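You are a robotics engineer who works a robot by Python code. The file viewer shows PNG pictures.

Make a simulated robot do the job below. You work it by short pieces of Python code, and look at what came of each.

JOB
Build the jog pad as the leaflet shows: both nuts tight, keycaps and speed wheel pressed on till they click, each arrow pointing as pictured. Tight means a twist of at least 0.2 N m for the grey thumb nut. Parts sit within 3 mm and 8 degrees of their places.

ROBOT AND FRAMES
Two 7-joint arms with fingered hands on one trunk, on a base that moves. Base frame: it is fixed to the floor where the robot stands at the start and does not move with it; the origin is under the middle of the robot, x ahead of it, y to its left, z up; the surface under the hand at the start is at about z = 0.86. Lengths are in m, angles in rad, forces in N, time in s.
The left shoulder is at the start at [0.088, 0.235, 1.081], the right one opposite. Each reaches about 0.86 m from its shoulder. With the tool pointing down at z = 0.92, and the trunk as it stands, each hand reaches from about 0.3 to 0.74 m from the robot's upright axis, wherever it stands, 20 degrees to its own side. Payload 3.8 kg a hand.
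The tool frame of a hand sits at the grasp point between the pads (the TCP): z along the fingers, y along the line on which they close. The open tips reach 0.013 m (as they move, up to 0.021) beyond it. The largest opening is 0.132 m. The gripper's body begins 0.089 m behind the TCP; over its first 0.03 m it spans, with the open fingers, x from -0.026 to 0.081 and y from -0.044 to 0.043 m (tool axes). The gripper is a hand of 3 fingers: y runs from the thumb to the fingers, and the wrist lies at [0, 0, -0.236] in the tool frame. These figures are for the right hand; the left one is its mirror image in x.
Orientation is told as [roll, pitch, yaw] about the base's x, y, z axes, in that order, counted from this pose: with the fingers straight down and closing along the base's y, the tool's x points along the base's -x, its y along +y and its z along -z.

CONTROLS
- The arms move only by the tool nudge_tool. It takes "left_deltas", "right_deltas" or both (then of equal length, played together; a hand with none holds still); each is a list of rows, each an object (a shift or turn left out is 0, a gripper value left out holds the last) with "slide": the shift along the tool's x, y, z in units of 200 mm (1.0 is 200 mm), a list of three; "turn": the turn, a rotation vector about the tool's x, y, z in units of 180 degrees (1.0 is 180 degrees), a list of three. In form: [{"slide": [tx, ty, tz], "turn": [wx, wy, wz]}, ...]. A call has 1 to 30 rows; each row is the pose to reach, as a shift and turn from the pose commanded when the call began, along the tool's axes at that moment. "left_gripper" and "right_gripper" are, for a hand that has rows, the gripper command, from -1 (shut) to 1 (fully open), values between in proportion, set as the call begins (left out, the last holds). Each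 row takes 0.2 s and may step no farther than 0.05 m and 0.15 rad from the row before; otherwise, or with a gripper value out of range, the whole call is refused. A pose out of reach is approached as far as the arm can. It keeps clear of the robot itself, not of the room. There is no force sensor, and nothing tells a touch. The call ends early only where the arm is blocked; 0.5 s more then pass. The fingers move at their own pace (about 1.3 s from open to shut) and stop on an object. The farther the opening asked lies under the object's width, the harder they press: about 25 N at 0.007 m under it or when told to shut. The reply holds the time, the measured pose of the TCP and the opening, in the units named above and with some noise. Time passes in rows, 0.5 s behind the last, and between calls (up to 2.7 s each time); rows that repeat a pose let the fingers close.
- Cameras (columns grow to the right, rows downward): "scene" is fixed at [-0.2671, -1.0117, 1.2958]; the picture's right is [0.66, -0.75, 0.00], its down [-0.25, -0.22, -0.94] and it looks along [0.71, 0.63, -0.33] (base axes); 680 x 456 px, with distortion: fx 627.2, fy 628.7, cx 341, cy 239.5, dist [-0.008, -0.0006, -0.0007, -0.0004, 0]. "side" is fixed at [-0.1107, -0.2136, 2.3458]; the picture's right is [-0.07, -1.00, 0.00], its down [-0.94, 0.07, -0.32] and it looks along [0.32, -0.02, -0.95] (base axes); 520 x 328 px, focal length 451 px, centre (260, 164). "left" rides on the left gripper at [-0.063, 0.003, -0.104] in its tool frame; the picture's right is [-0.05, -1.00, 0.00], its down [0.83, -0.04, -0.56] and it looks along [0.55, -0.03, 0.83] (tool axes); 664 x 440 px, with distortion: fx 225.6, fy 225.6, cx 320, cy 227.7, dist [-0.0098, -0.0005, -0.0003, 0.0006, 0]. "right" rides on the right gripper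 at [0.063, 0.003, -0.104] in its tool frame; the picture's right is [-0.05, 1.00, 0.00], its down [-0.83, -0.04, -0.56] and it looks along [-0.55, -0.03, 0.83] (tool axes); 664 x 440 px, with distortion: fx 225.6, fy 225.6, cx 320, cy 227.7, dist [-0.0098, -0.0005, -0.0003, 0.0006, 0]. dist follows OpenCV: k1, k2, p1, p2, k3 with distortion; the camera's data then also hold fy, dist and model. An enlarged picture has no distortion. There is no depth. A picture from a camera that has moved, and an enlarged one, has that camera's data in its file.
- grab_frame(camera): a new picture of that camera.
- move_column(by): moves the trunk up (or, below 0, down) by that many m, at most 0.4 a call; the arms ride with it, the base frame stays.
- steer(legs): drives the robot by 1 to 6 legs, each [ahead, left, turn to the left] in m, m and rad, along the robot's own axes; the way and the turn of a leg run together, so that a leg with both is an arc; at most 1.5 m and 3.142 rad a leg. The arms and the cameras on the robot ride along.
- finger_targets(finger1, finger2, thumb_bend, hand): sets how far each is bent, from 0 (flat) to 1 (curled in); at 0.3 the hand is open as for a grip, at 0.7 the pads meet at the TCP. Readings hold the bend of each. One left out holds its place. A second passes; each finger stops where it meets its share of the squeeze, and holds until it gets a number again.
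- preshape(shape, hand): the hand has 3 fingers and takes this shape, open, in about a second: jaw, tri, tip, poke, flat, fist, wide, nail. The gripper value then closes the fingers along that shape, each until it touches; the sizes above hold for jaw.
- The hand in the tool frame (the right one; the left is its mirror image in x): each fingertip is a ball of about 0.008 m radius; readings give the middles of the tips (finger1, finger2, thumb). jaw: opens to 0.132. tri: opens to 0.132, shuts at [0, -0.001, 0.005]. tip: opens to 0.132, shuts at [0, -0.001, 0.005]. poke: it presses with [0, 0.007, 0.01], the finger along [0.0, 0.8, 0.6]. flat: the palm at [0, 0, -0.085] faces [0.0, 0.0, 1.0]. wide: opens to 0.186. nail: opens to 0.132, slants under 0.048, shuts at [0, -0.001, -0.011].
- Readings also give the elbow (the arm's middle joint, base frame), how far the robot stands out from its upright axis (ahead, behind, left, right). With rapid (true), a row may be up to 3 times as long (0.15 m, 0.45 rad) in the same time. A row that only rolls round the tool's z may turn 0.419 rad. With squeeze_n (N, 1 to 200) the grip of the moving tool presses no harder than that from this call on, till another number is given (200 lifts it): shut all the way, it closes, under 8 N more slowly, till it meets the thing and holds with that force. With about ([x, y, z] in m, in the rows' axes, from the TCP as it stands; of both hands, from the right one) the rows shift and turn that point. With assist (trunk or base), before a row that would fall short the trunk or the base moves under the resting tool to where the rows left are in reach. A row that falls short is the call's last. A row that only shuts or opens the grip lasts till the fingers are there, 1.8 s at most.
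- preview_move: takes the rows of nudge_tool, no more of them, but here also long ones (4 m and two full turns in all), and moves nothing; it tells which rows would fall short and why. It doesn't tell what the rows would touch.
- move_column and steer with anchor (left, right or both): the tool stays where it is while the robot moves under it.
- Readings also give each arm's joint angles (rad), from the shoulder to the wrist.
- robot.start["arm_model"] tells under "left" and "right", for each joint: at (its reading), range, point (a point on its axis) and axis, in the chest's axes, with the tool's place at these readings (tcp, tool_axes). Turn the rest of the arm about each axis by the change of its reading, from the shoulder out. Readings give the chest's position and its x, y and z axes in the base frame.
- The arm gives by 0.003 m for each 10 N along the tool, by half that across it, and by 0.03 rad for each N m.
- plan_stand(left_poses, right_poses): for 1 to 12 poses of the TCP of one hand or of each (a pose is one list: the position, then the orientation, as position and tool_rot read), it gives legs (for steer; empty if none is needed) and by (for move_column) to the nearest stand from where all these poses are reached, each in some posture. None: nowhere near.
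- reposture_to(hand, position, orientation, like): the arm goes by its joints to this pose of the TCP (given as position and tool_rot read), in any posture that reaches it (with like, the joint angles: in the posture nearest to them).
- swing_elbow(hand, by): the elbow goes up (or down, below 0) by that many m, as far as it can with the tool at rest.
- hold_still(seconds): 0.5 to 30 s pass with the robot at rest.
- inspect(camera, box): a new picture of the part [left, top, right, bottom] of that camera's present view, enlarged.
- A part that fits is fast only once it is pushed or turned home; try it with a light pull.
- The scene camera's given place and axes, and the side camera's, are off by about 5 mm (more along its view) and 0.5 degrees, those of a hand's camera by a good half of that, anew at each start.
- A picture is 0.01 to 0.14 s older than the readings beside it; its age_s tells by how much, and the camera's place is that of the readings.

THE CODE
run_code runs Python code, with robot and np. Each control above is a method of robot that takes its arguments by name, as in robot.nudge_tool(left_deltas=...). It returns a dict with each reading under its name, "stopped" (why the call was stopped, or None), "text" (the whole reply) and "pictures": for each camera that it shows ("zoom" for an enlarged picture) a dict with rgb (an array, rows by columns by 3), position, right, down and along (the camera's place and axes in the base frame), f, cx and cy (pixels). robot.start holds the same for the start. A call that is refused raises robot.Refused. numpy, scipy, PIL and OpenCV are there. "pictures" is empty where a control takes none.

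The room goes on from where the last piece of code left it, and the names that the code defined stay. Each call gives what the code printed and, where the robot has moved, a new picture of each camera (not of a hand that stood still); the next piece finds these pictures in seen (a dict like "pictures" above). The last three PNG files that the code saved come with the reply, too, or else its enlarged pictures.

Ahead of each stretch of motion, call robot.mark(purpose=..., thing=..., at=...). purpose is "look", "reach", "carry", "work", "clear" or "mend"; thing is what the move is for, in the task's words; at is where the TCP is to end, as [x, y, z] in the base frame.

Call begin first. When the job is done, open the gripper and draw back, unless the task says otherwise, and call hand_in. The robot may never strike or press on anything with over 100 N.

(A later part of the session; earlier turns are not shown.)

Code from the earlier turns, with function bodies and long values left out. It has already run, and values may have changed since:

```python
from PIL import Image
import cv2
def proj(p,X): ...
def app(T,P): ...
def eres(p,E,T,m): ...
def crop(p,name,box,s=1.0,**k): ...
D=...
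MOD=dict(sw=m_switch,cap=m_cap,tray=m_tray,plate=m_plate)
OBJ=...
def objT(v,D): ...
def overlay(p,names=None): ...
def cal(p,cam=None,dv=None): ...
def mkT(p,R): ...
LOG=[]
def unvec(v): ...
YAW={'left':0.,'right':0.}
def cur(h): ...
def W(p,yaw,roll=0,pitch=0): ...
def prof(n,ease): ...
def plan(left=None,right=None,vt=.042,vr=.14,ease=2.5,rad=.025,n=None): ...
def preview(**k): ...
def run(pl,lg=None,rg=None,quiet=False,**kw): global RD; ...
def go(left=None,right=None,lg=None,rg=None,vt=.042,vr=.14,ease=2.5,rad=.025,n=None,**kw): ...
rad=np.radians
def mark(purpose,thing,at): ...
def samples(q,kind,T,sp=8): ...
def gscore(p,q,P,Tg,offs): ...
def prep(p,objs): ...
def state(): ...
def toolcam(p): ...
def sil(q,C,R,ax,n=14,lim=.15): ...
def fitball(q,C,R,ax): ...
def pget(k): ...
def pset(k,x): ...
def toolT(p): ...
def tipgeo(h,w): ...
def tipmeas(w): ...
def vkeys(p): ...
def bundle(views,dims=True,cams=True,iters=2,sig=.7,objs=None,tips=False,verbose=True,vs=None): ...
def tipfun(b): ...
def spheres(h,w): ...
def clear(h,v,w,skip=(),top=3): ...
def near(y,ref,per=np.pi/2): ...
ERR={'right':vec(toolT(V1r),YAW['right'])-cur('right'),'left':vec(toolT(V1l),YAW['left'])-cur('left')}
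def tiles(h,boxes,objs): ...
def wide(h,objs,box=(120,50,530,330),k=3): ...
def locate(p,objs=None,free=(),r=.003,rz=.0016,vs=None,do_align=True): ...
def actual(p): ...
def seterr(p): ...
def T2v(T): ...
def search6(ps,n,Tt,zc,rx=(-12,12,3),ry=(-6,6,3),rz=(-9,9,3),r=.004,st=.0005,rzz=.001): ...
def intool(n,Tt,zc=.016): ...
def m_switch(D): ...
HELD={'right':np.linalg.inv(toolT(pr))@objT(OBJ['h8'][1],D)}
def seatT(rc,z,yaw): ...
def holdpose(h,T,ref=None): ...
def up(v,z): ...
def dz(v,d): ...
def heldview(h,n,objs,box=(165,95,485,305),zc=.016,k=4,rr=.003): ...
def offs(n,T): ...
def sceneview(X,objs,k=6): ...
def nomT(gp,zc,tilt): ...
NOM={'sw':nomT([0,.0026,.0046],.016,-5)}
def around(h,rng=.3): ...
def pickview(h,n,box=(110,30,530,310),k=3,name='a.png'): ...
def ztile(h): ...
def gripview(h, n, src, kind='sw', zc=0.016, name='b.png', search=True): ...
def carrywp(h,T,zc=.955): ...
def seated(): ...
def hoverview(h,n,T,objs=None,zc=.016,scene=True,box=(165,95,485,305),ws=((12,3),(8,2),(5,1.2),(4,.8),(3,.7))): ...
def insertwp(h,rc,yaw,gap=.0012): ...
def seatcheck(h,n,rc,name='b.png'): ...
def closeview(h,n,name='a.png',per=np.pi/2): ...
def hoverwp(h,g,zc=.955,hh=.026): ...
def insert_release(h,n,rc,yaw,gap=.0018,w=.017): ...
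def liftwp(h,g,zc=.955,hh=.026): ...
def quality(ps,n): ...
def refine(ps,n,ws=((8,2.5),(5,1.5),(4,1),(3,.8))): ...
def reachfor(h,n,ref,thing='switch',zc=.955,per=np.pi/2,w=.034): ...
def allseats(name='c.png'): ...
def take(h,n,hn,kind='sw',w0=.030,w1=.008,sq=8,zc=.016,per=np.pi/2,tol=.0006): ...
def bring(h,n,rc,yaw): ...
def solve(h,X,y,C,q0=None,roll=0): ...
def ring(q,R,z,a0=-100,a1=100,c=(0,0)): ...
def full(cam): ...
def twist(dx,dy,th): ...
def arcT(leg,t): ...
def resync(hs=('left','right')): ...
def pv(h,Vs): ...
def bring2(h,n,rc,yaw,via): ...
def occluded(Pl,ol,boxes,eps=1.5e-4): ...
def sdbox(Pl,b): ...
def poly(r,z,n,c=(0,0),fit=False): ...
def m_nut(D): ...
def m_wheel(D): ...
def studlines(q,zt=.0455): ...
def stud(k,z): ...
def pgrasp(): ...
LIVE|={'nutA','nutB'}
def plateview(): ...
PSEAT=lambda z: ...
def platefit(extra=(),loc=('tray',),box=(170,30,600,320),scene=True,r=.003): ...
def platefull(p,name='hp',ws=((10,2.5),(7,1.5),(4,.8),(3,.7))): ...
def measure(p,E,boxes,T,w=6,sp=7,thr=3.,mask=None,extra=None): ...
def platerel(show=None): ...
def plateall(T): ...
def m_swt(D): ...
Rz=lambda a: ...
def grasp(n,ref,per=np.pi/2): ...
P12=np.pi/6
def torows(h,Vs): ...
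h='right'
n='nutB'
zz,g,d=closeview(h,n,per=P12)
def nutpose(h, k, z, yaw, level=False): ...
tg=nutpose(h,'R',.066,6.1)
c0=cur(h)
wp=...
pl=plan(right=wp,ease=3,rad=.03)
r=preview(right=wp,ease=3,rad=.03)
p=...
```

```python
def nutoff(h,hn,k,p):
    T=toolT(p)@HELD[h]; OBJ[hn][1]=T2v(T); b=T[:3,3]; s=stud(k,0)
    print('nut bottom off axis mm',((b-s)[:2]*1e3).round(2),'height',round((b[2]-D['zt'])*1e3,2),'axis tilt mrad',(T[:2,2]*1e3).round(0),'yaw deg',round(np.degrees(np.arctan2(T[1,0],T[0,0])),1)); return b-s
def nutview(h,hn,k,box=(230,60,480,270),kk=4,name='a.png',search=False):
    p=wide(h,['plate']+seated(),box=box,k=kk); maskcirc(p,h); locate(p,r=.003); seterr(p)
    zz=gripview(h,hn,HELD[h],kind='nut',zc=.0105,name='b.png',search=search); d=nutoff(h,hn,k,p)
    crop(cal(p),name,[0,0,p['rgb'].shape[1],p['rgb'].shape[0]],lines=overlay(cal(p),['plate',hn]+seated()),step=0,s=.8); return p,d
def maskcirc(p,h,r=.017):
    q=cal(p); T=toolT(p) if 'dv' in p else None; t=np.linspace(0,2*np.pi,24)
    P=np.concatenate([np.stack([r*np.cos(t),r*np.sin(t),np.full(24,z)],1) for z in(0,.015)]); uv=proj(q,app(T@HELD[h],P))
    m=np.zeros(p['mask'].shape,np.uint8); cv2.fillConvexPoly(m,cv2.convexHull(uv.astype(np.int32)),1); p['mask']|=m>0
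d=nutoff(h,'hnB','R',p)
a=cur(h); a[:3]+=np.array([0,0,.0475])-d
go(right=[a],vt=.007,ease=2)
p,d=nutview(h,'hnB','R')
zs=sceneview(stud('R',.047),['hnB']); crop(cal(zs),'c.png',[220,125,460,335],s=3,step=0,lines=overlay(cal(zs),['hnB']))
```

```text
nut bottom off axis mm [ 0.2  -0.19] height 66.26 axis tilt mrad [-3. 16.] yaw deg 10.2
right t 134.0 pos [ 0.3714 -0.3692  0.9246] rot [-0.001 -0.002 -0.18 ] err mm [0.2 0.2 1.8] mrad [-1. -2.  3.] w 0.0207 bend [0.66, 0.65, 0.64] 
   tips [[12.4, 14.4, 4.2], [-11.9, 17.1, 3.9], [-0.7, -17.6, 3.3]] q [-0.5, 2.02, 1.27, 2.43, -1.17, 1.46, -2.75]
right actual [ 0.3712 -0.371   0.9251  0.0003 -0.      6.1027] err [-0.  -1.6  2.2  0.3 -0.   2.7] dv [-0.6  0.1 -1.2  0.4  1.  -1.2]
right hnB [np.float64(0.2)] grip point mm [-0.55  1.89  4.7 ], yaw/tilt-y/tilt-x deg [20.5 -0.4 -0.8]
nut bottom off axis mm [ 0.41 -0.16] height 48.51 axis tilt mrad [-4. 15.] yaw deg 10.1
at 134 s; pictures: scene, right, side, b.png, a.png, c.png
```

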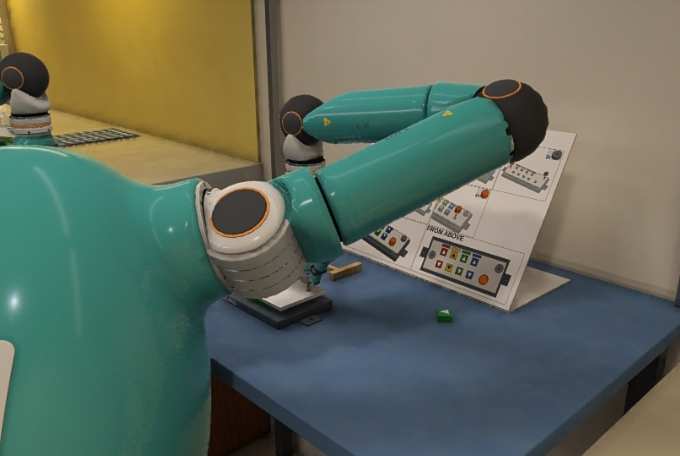

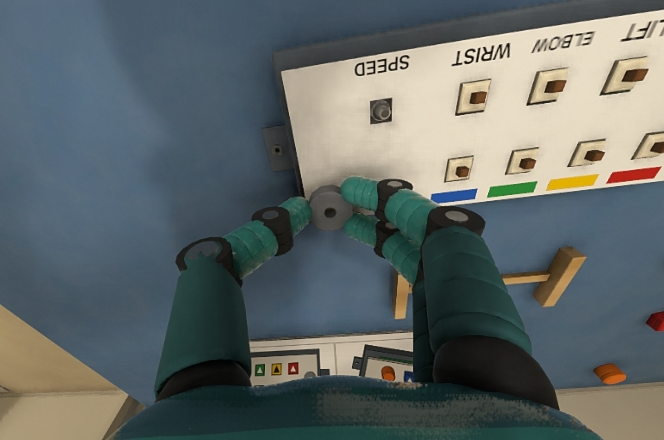

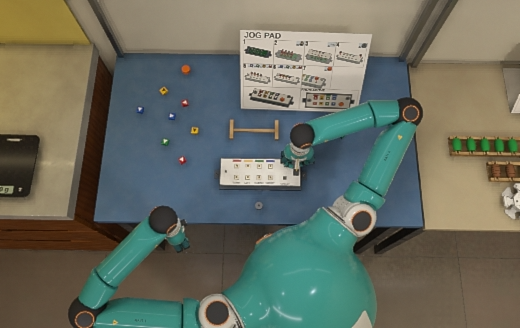

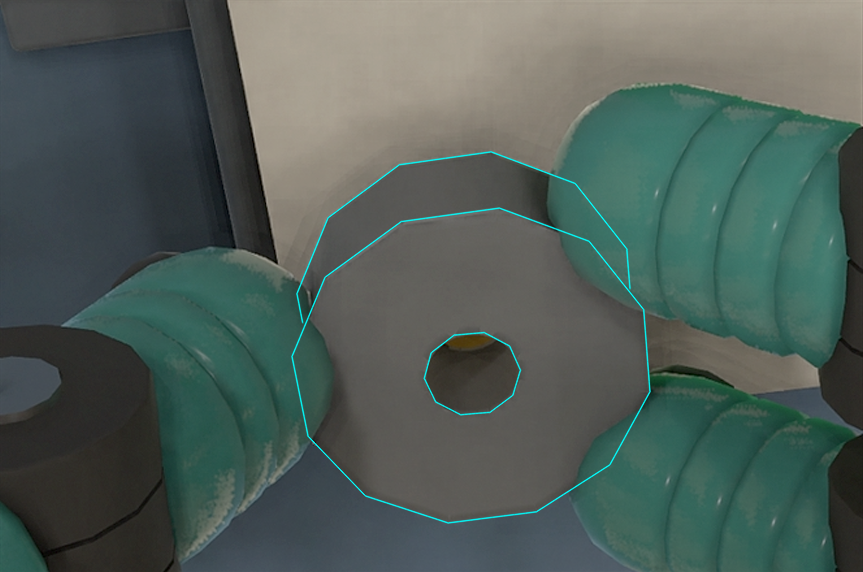

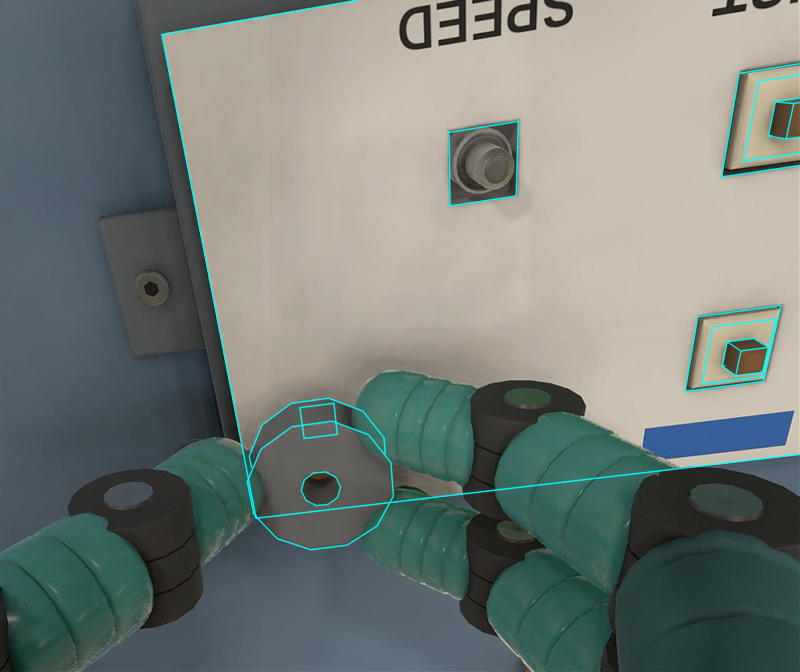

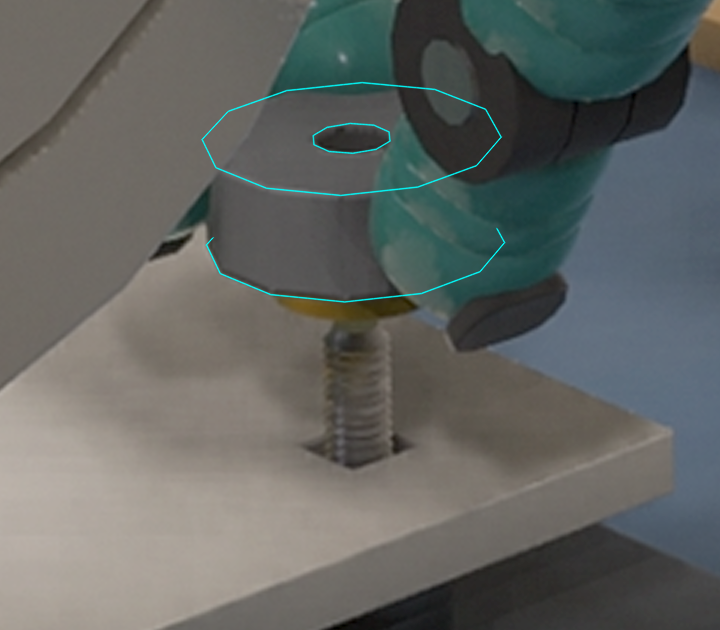

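```python
a=cur(h); a[:2]-=d[:2]*.5; a[2]-=.0075
go(right=[a],vt=.003,ease=1.5)
p,d=nutview(h,'hnB','R')
zs=sceneview(stud('R',.047),['hnB']); crop(cal(zs),'c.png',[220,125,460,335],s=3,step=0,lines=overlay(cal(zs),['hnB']))
```

```text
right t 135.1 pos [ 0.3717 -0.3695  0.9163] rot [-0.001 -0.002 -0.18 ] err mm [ 0.7 -0.2  1. ] mrad [-1. -2.  3.] w 0.0207 bend [0.66, 0.65, 0.64] 
   tips [[12.4, 14.4, 4.2], [-11.9, 17.1, 3.9], [-0.7, -17.6, 3.3]] q [-0.51, 2.03, 1.25, 2.44, -1.2, 1.43, -2.74]
right actual [ 0.3714 -0.3711  0.9167  0.0005 -0.0002  6.1021] err [ 0.4 -1.8  1.4  0.5 -0.2  2.1] dv [-0.3 -0.5  0.2  1.1 -0.3 -0.7]
right hnB [np.float64(0.46)] grip point mm [-0.97  1.88  5.38], yaw/tilt-y/tilt-x deg [20.7 -1.  -1. ]
nut bottom off axis mm [ 1.15 -0.42] height 39.49 axis tilt mrad [-15.  20.] yaw deg 10.4
at 135 s; pictures: scene, right, side, b.png, a.png, c.png
```

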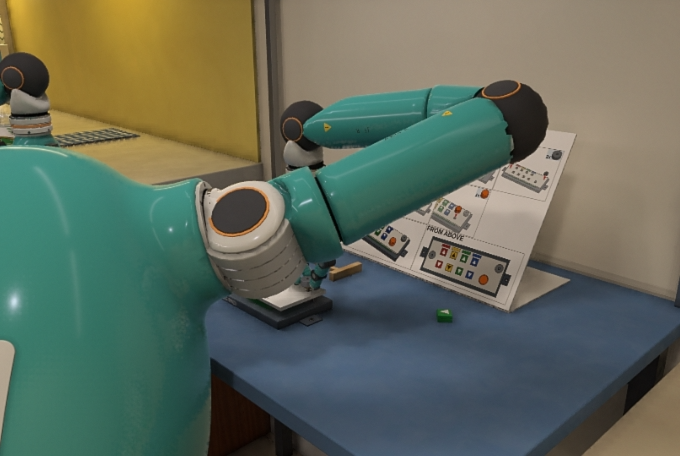

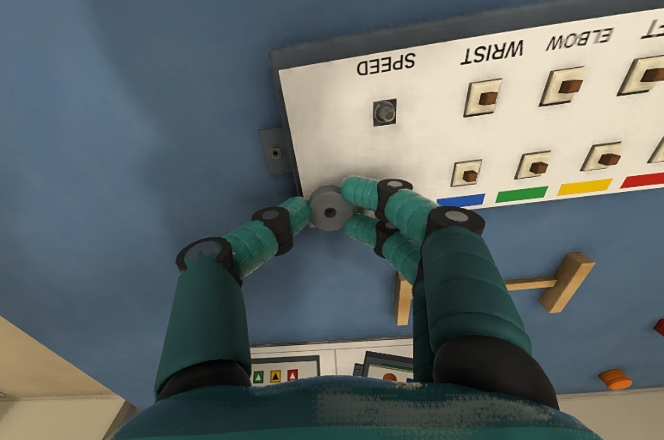

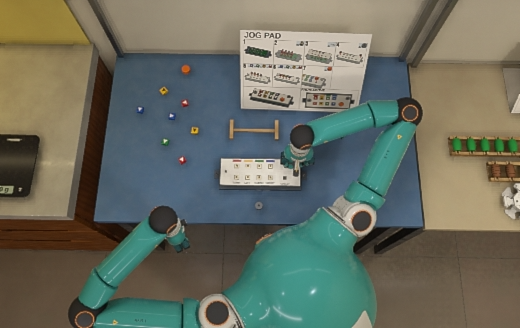

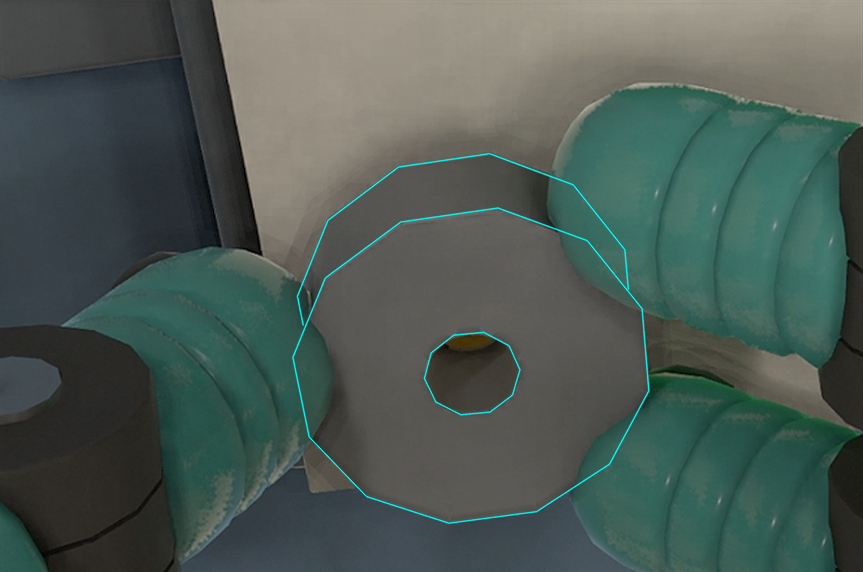

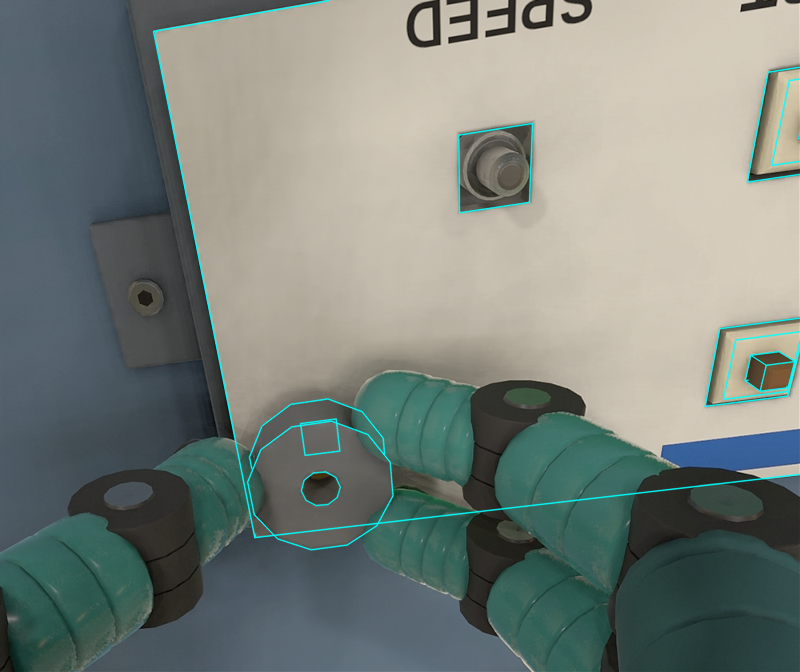

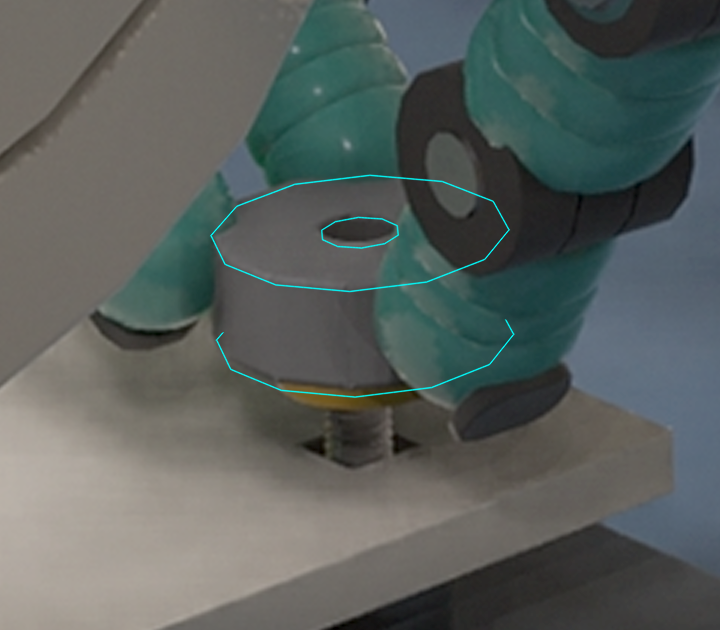

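```python
HN0=nomT([-.00055,.00189,.0047],.0105,0)@Rz(rad(20.5)); HELD[h]=HN0@mkT(np.zeros(3),np.eye(3))
a=cur(h); a[:2]-=np.array([.0003,-.0001]); a[2]-=.005
go(right=[a],vt=.0025,ease=1.5)
p,d=nutview(h,'hnB','R')
zs=sceneview(stud('R',.047),['hnB']); crop(cal(zs),'c.png',[220,125,460,335],s=3,step=0,lines=overlay(cal(zs),['hnB']))
```

```text
right t 136.0 pos [ 0.3709 -0.3704  0.9122] rot [ 0.004 -0.003 -0.179] err mm [ 0.2 -1.2  1.9] mrad [ 3. -4.  4.] w 0.021 bend [0.66, 0.65, 0.64] 
   tips [[12.4, 14.4, 4.2], [-11.9, 17.1, 3.9], [-0.7, -17.6, 3.3]] q [-0.52, 2.02, 1.24, 2.45, -1.21, 1.42, -2.74]
right actual [ 0.3705 -0.3714  0.9134  0.0023 -0.0046  6.1004] err [-0.2 -2.2  3.1  2.3 -4.6  0.4] dv [-0.3  0.4  0.4 -0.9 -0.4 -0.7]
right hnB [np.float64(0.48)] grip point mm [-1.28  2.16  5.03], yaw/tilt-y/tilt-x deg [21.2 -1.8  0.1]
nut bottom off axis mm [ 0.85 -0.3 ] height 36.56 axis tilt mrad [-36.   2.] yaw deg 10.7
at 136 s; pictures: scene, right, side, b.png, a.png, c.png
```

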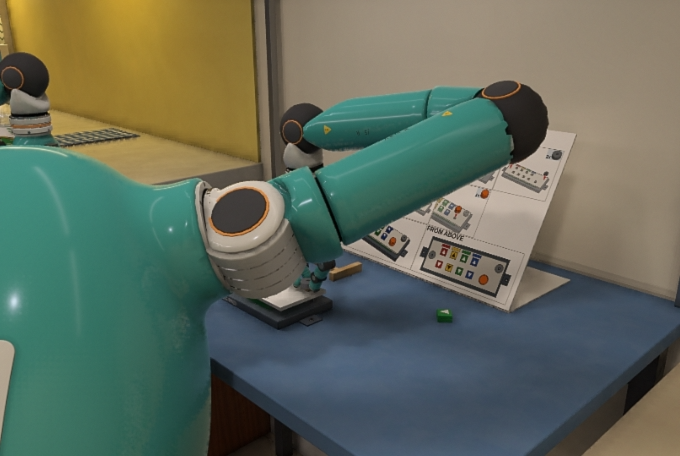

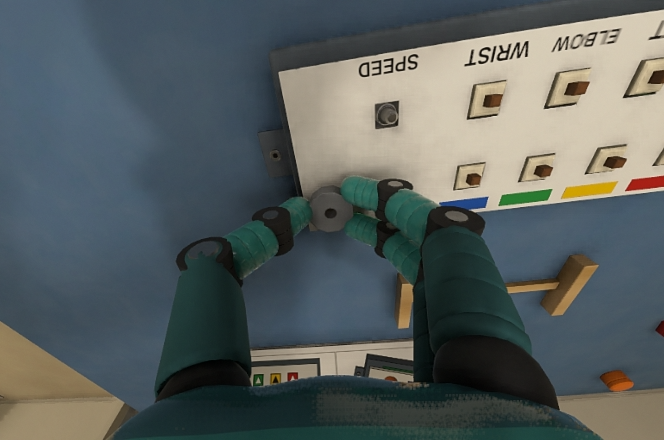

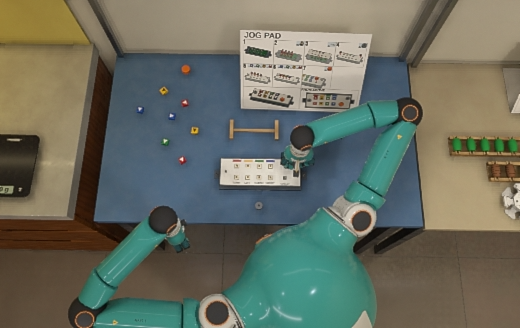

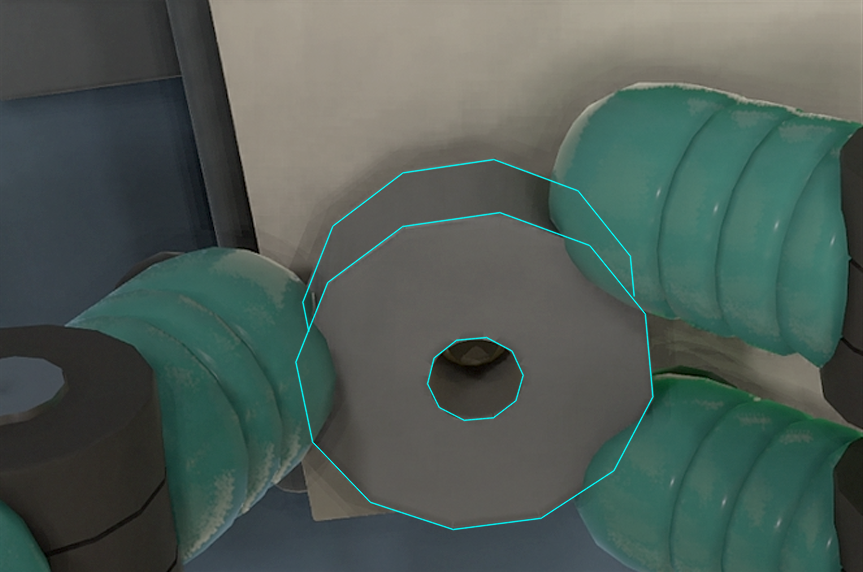

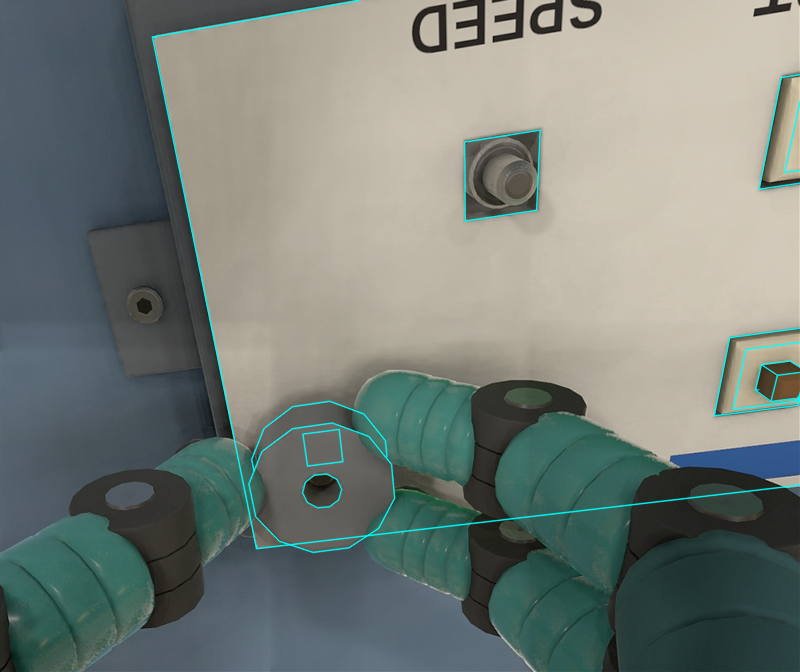

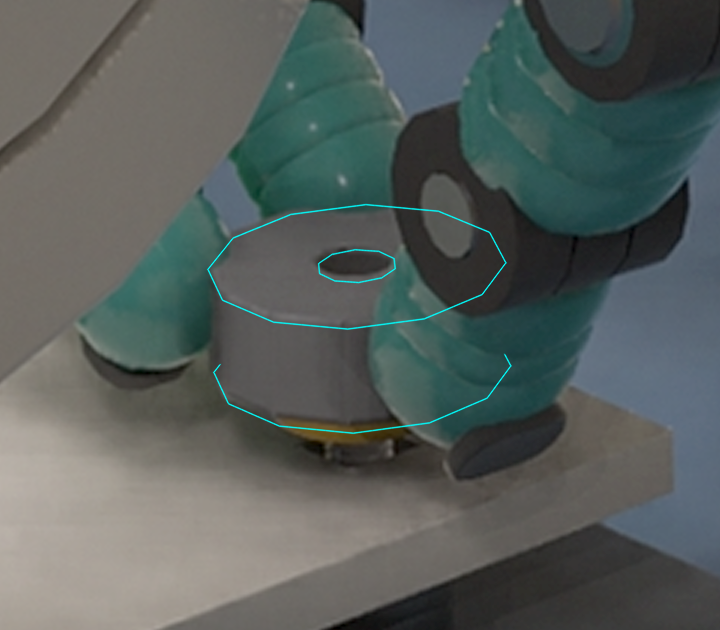

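```python
def spinrows(h,c,y1,dzz,vr=.38,ease=2.2,zfun=None):
    # turn about the vertical through tool point c (x,y), from the present command to yaw y1
    a=cur(h); P0=app(unvec(a),[c[0],c[1],0]); L=abs(y1-a[5])/vr; n=1
    while prof(n,ease)[-1]<L: n+=1
    u=prof(n,ease); u=u/u[-1]; V=[]
    for t in u:
        v=W([0,0,0],a[5]+(y1-a[5])*t); v[:3]=P0-app(unvec(v),[c[0],c[1],0]); v[2]+=dzz*t if zfun is None else zfun(t); V.append(v)
    return np.array(V)
CN=(-.0006,.002)
V=spinrows(h,CN,.55,-.001); print(np.round(V,4))
pv(h,V)
mark('work','grey thumb nut',V[-1])
try:
    r=run({h:V})
except robot.Refused as e: print('REFUSED',e)
```

```text
[[ 0.3704 -0.369   0.9103  0.      0.      5.9679]
 [ 0.37   -0.3686  0.9103  0.      0.      5.6705]
 [ 0.3696 -0.3679  0.9102  0.      0.      5.3071]
 [ 0.3696 -0.3672  0.9101  0.      0.      4.9438]
 [ 0.3697 -0.3665  0.9101  0.      0.      4.5804]
 [ 0.3702 -0.3658  0.91    0.      0.      4.217 ]
 [ 0.3708 -0.3654  0.9099  0.      0.      3.8536]
 [ 0.3715 -0.3652  0.9099  0.      0.      3.4902]
 [ 0.3723 -0.3653  0.9098  0.      0.      3.1268]
 [ 0.3729 -0.3657  0.9097  0.      0.      2.7634]
 [ 0.3734 -0.3663  0.9097  0.      0.      2.4   ]
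 [ 0.3737 -0.367   0.9096  0.      0.      2.0366]
 [ 0.3737 -0.3677  0.9095  0.      0.      1.6732]
 [ 0.3734 -0.3684  0.9095  0.      0.      1.3098]
 [ 0.3729 -0.369   0.9094  0.      0.      0.9464]
 [ 0.3724 -0.3693  0.9094  0.      0.      0.6656]
 [ 0.3722 -0.3693  0.9093  0.      0.      0.55  ]]
every row is in reach
right t 139.8 pos [ 0.372  -0.3702  0.9117] rot [ 0.003 -0.006  0.555] err mm [-0.2 -0.9  2.4] mrad [ 6. -4.  5.] w 0.0204 bend [0.66, 0.65, 0.64] 
   tips [[11.6, 14.8, 4.8], [-11.9, 17.1, 3.9], [-0.7, -17.6, 3.3]] q [-0.48, 2.02, 1.19, 2.45, -1.22, 1.41, 2.8]
at 140 s; pictures: scene, right, side
```

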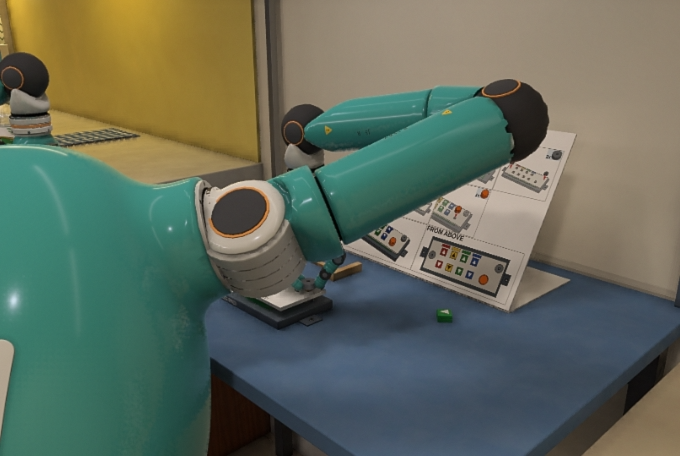

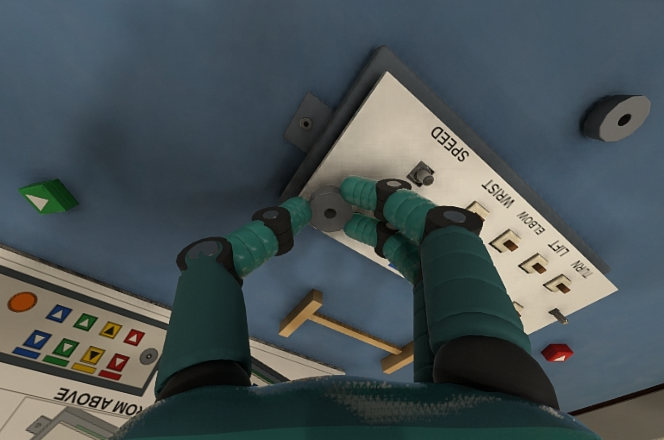

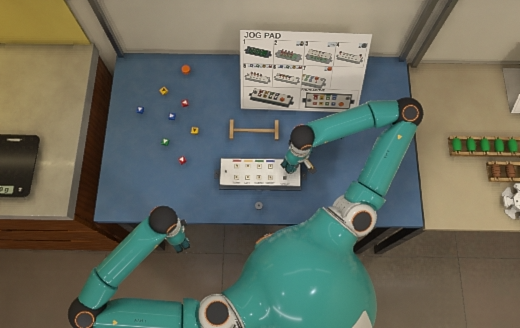

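```python
ZS=[zs]
HELD[h]=HN0.copy()
p,d=nutview(h,'hnB','R',box=(270,60,560,300),kk=3)
zs=sceneview(stud('R',.047),['hnB']); ZS.append(zs)
Image.fromarray(np.hstack([crop(cal(v),None,[250,170,420,310],s=4,step=0) for v in ZS])).save('c.png')
```

```text
right actual [ 0.3721 -0.3713  0.9121  0.0014 -0.0036  0.5553] err [-0.  -1.9  2.7  1.4 -3.6  5.3] dv [-0.5  0.   0.4  0.7 -1.4 -0.9]
right hnB [np.float64(0.46)] grip point mm [-1.15  1.79  4.73], yaw/tilt-y/tilt-x deg [23.8 -1.8 -0.3]
nut bottom off axis mm [0.84 0.22] height 35.47 axis tilt mrad [-32. -16.] yaw deg 55.6
at 140 s; pictures: b.png, a.png, c.png
```

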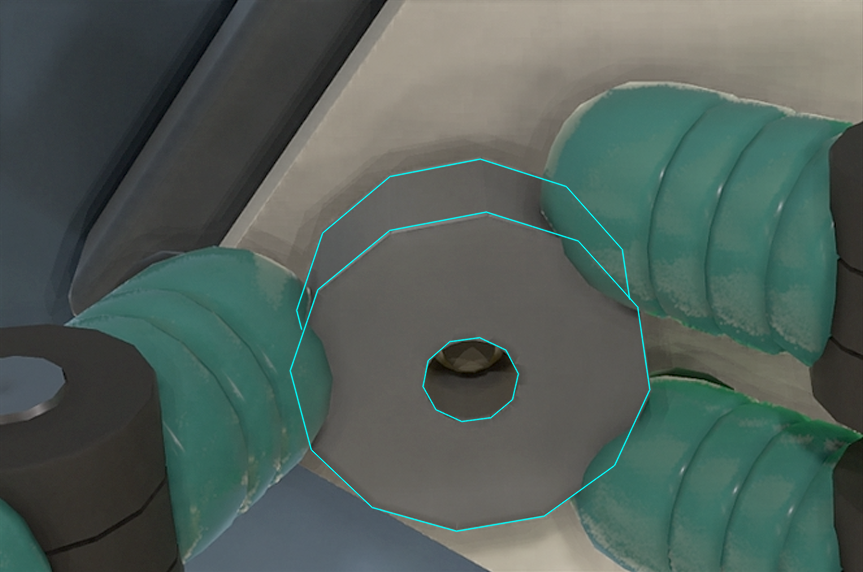

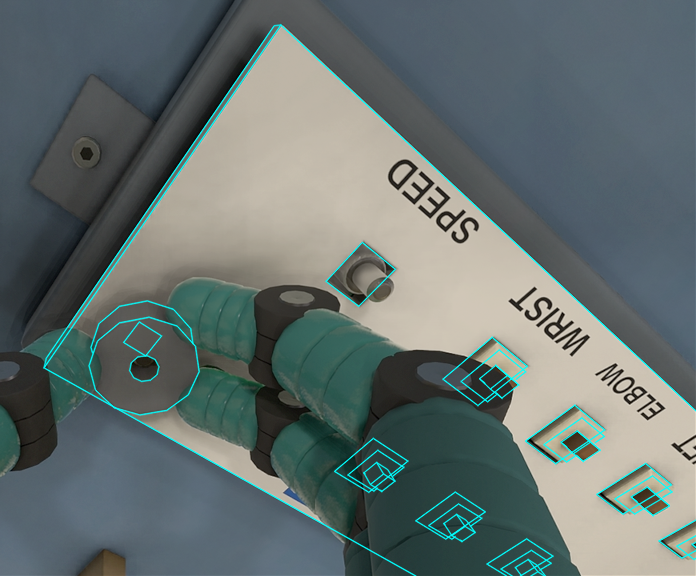

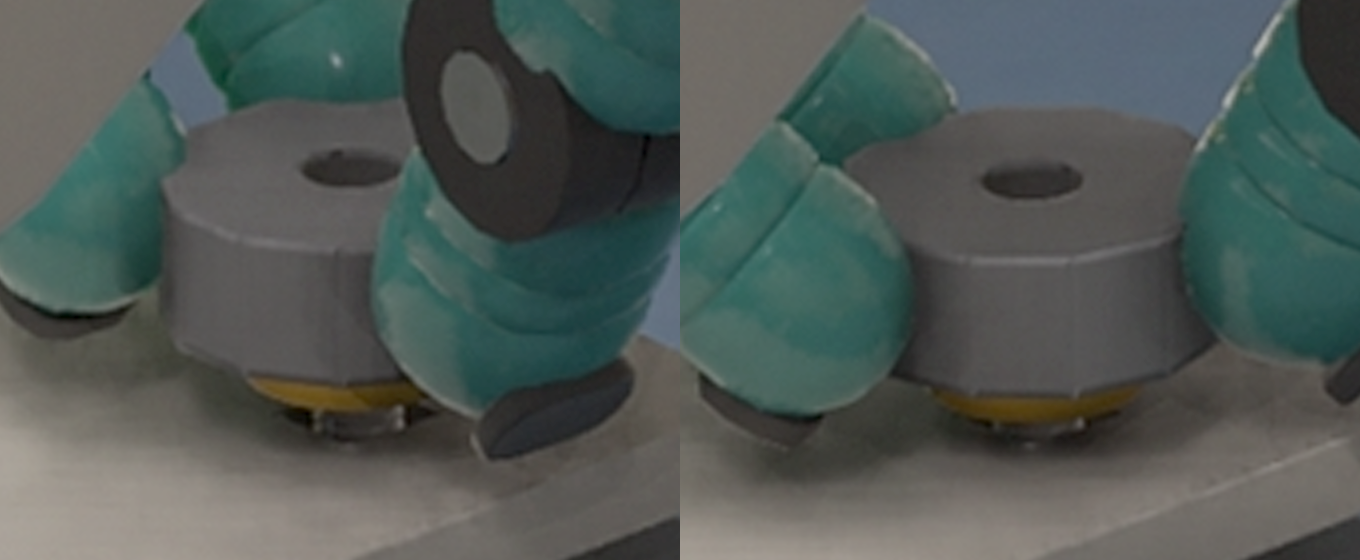

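```python
from scipy.optimize import least_squares
def nutfit(ps,k,z0,y0,rz=.0015,free_xy=False,show=False):
    # nut upright on the stud's axis: fit height and yaw from top edges + lower rim
    s=stud(k,0); best=(-1,)
    for y in y0+rad(np.arange(-15,15,1.5)):
        o=np.array([[0,0,z] for z in np.arange(-rz,rz+1e-9,.0001)]); sc=0
        for p in ps:
            q=cal(p); P,Tg=samples(q,'nut',objT([s[0],s[1],z0,y],D)); sc=sc+gscore(p,q,P,Tg,o)
        if sc.max()>best[0]: best=(sc.max(),z0+o[sc.argmax(),2],y)
    x=np.array([best[1],best[2],0,0]); E,B=MOD['nut'](D); TT_=lambda x:objT([s[0]+x[2],s[1]+x[3],x[0],x[1]],D)
    for w in (4,3):
        ms=[(cal(p),measure(cal(p),E,B,TT_(x),w=w,sp=5)) for p in ps]; ms=[m for m in ms if m[1] is not None and len(m[1]['I'])]
        f=lambda x:np.r_[np.concatenate([eres(q,E,TT_(x),m)*np.clip(m['g']/12,.1,1)**.5 for q,m in ms]),x[2:]/(.0002 if free_xy else 1e-6)]
        x=least_squares(f,x,loss='cauchy',f_scale=.6,x_scale=[1e-4,.01,1e-4,1e-4]).x
    OBJ['nut'+k]=['nut',np.array([s[0]+x[2],s[1]+x[3],x[0],x[1]])]; return x
for v in ZS: x=nutfit([v],'R',.0365,0); print(x*1e3, np.degrees(x[1])%30)
def stroke(h,c,y0,y1,z0,z1,w0=.032,w1=.015,sq=15,vr=.38):
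    k=dict(left='lg',right='rg')[h]
    V=spinrows(h,c,y0,z0-cur(h)[2],vr=.40); run({h:np.r_[[cur(h)],V]},**{k:w0},quiet=True)
    V=spinrows(h,c,y1,z1-z0,vr=vr); return run({h:np.r_[[cur(h)],V]},**{k:w1},squeeze_n=sq)
r=stroke(h,CN,6.2,.52,.9094,.9085)
zs=sceneview(stud('R',.047),['hnB']); ZS.append(zs); x=nutfit([zs],'R',.0355,0); print(x*1e3, np.degrees(x[1])%30)
zz=gripview(h,'hnB',HELD[h],kind='nut',zc=.0105,name='b.png',search=True)
Image.fromarray(np.hstack([crop(cal(v),None,[250,170,420,310],s=4,step=0,lines=l) for v,l in zip(ZS[-2:],([],overlay(cal(zs),['nutR'])))])).save('c.png')
```

```text
[36.8317 74.6472  0.     -0.    ] 4.276969932289626
[36.1496 32.4965  0.     -0.    ] 1.8619147962076474
right t 148.9 pos [ 0.372  -0.3713  0.9092] rot [-0.003 -0.001  0.52 ] err mm [-0.1 -1.9  0.7] mrad [-2. -2. -0.] w 0.0189 bend [0.66, 0.64, 0.64] 
   tips [[12.1, 14.9, 3.9], [-12.4, 16.8, 4.5], [-0.4, -17.4, 3.6]] q [-0.26, 2.04, 0.98, 2.46, -1.18, 1.39, 2.83]
[ 35.2649 175.0896   0.      -0.    ] 10.031896086988793
right hnB [np.float64(0.26)] grip point mm [-2.24  2.01  4.  ], yaw/tilt-y/tilt-x deg [34.6 -0.9 -0.3]
at 149 s; pictures: scene, side, b.png, c.png
```

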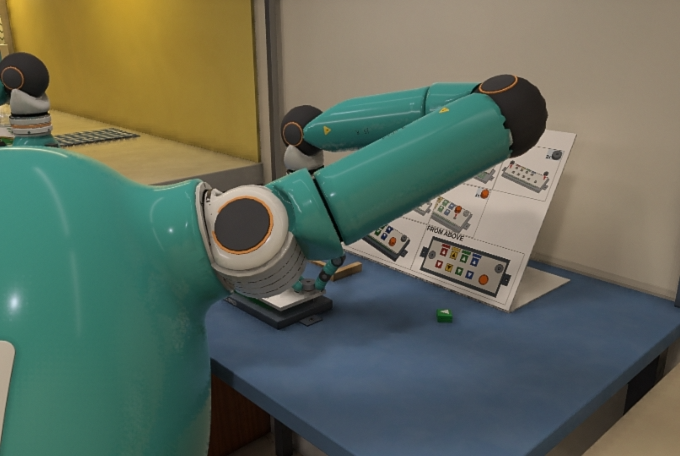

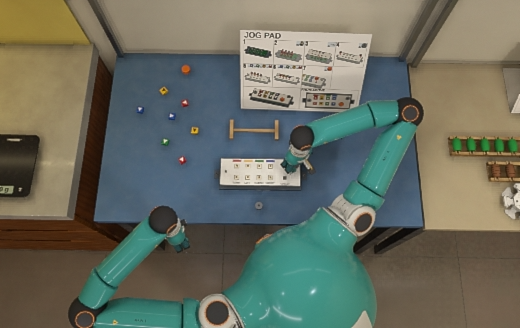

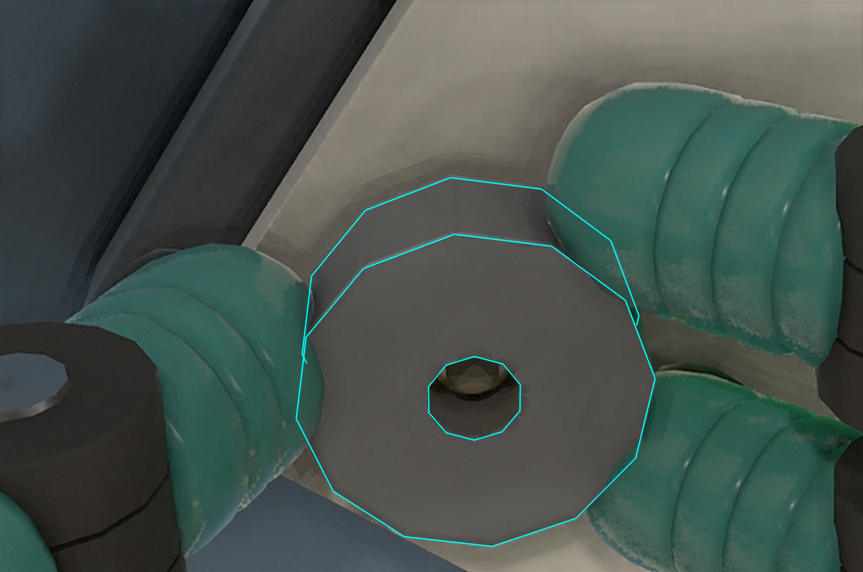

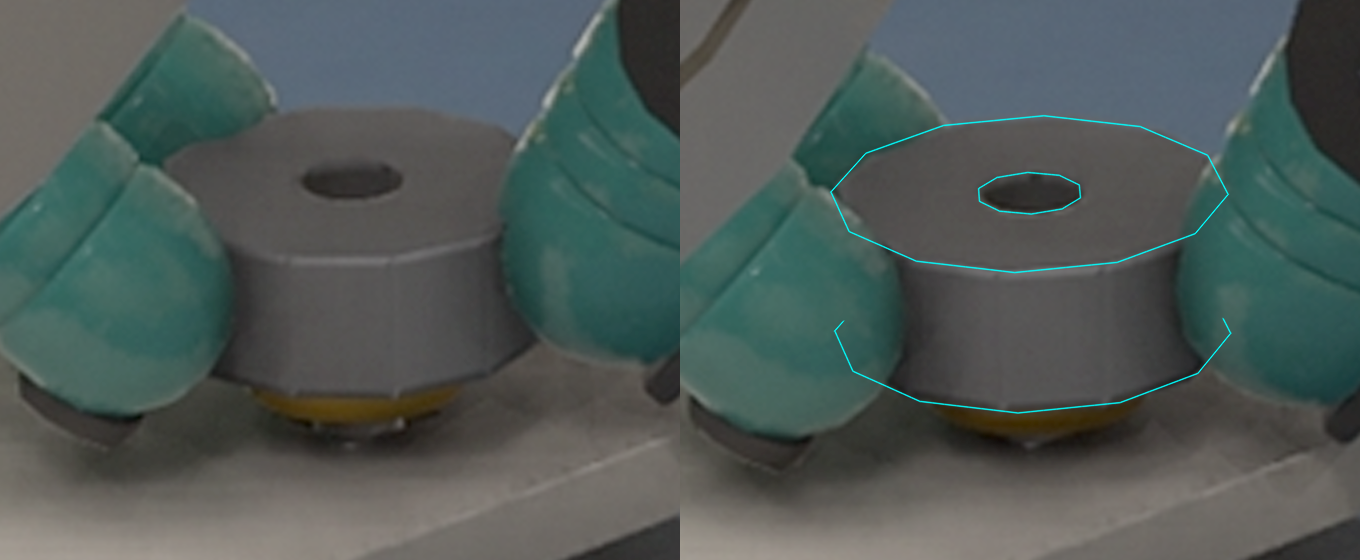

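```python
def handoff(h,k,c,box=(270,60,560,300),kk=3):
    p=wide(h,['plate']+seated(),box=box,k=kk); maskcirc(p,h); locate(p,r=.003); seterr(p)
    P=app(toolT(p),[c[0],c[1],.005]); d=P-stud(k,0); print('grip centre off axis mm',(d[:2]*1e3).round(2),'ball height',round(d[2]*1e3,2)); return p,d
p,d=handoff(h,'R',(0,.002))
for l in LOG[-3:]: print(l['t'],l['right_position'],l['right_tool_rot'],l['right_gripper_width'],l['right_fingertips'],l['right_joint angles'],l['right_elbow'])
print(cur(h))
```

```text
right actual [ 0.3713 -0.3719  0.9104 -0.0031 -0.0006  0.5179] err [-0.8 -2.6  1.9 -3.1 -0.6 -2.1] dv [-0.4 -0.1 -0.4  1.2 -0.5  0.1]
grip centre off axis mm [-1.35 -1.01] ball height 44.02
139.8 [0.372, -0.3702, 0.9117] [0.003, -0.006, 0.555] 0.0204 [[0.0116, 0.0148, 0.0048], [-0.0119, 0.0171, 0.0039], [-0.0007, -0.0176, 0.0033]] [-0.482, 2.023, 1.194, 2.45, -1.215, 1.408, 2.8] [0.4084, -0.665, 1.1855]
144.2 [0.3701, -0.3698, 0.9107] [0.007, -0.001, -0.084] 0.0323 [[0.0121, 0.0243, 0.0057], [-0.012, 0.0238, 0.0048], [0.0007, -0.025, 0.0039]] [-0.468, 2.019, 1.196, 2.456, -1.206, 1.414, -2.841] [0.406, -0.6679, 1.1815]
148.9 [0.372, -0.3713, 0.9092] [-0.003, -0.001, 0.52] 0.0189 [[0.0121, 0.0149, 0.0039], [-0.0124, 0.0168, 0.0045], [-0.0004, -0.0174, 0.0036]] [-0.255, 2.037, 0.977, 2.459, -1.185, 1.388, 2.831] [0.4046, -0.6676, 1.1903]
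[ 0.3721 -0.3694  0.9085  0.      0.      0.52  ]
at 149 s; pictures: 697_zoom.png, 698_zoom.png, 699_zoom.png
```

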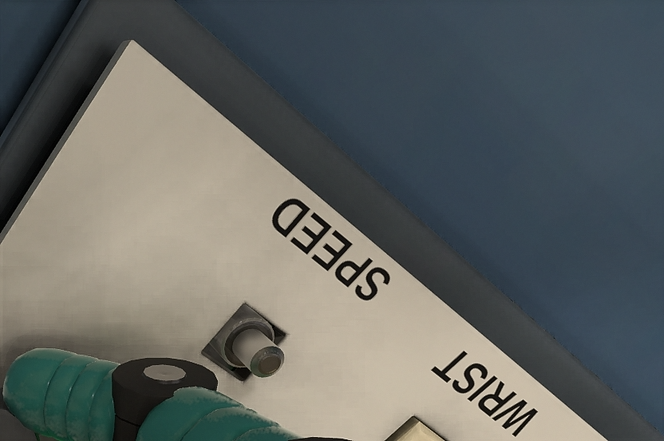

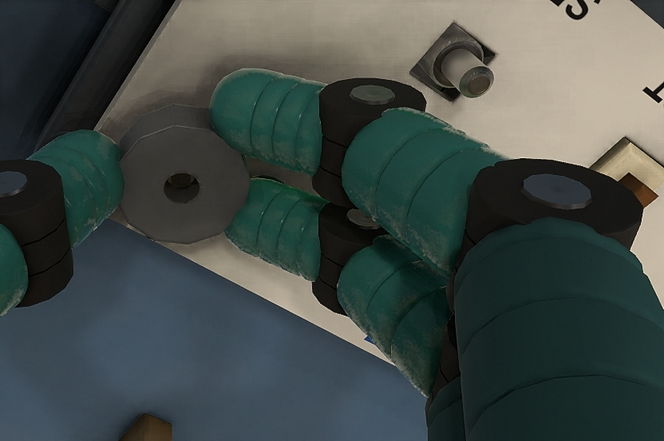

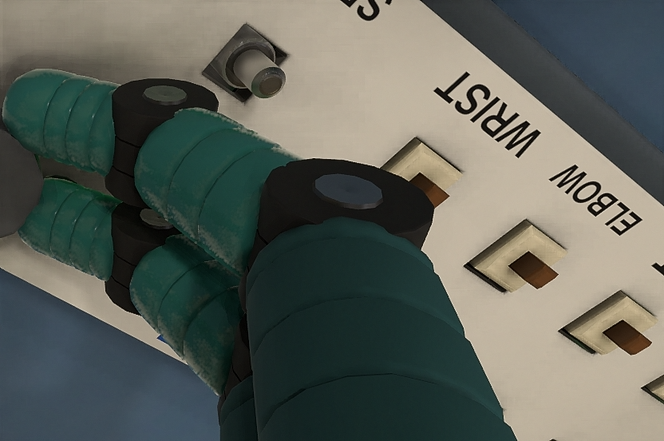

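```python
def spin2(h,c,P1,y1,vr=.38,ease=2.2):
    # from the present command to yaw y1, with tool point c moving evenly to P1 (x,y of the point, z of the TCP)
    a=cur(h); P0=app(unvec(a),[c[0],c[1],0]); L=abs(y1-a[5])/vr; n=1
    while prof(n,ease)[-1]<L: n+=1
    u=prof(n,ease); u=u/u[-1]; V=[]
    for t in u:
        v=W([0,0,0],a[5]+(y1-a[5])*t); v[:3]=P0*(1-t)+np.array(P1)*t-app(unvec(v),[c[0],c[1],0]); V.append(v)
    return np.array(V)
def stroke(h,c,xy,y0,y1,z0,z1,w0=.032,w1=.015,sq=15,vr=.38):
    k=dict(left='lg',right='rg')[h]
    run({h:np.r_[[cur(h)],spin2(h,c,[*xy,z0],y0,vr=.40)]},**{k:w0},quiet=True)
    return run({h:np.r_[[cur(h)],spin2(h,c,[*xy,z1],y1,vr=vr)]},**{k:w1},squeeze_n=sq)
CN=(-.0002,.002); XY=stud('R',0)[:2]+[.0005,.0023]
for i in range(2):
    r=stroke(h,CN,XY,6.15,.58,.9094,.9085)
    zs=sceneview(stud('R',.047),['hnB']); ZS.append(zs); x=nutfit([zs],'R',x[0]-.0007,0); print(x*1e3, np.degrees(x[1])%30)
    zz=gripview(h,'hnB',HELD[h],kind='nut',zc=.0105,name='b.png',search=True)
    if r['stopped']: break
Image.fromarray(np.hstack([crop(cal(v),None,[250,170,420,310],s=4,step=0,lines=l) for v,l in zip(ZS[-2:],([],overlay(cal(zs),['nutR'])))])).save('c.png')
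```

```text
right t 158.3 pos [ 0.3725 -0.3695  0.9099] rot [ 0.    -0.001  0.577] err mm [-0.6 -0.8  1.4] mrad [ 1. -1. -3.] w 0.0192 bend [0.65, 0.65, 0.64] 
   tips [[11.7, 16.3, 3.8], [-11.9, 15.9, 5.5], [0.2, -17.5, 3.8]] q [-0.28, 2.04, 1.0, 2.45, -1.19, 1.39, 2.77]
[ 34.3831 244.3084  -0.       0.    ] 13.99783918203279
right hnB [np.float64(0.28)] grip point mm [-0.89  2.1   4.26], yaw/tilt-y/tilt-x deg [41.  -0.8 -0. ]
right t 167.6 pos [ 0.3732 -0.3707  0.9104] rot [-0.002  0.002  0.575] err mm [ 0.1 -2.   1.9] mrad [-3.  1. -5.] w 0.0177 bend [0.65, 0.65, 0.65] 
   tips [[12.5, 16.1, 5.1], [-12.2, 16.1, 4.4], [0.4, -16.5, 4.3]] q [-0.34, 2.04, 1.05, 2.45, -1.2, 1.39, 2.78]
[ 33.4712 440.3219   0.      -0.    ] 25.228587971529294
right hnB [np.float64(0.57)] grip point mm [-0.77  2.05  5.67], yaw/tilt-y/tilt-x deg [48.6 -2.1 -0.9]
at 168 s; pictures: scene, right, side, b.png, c.png
```

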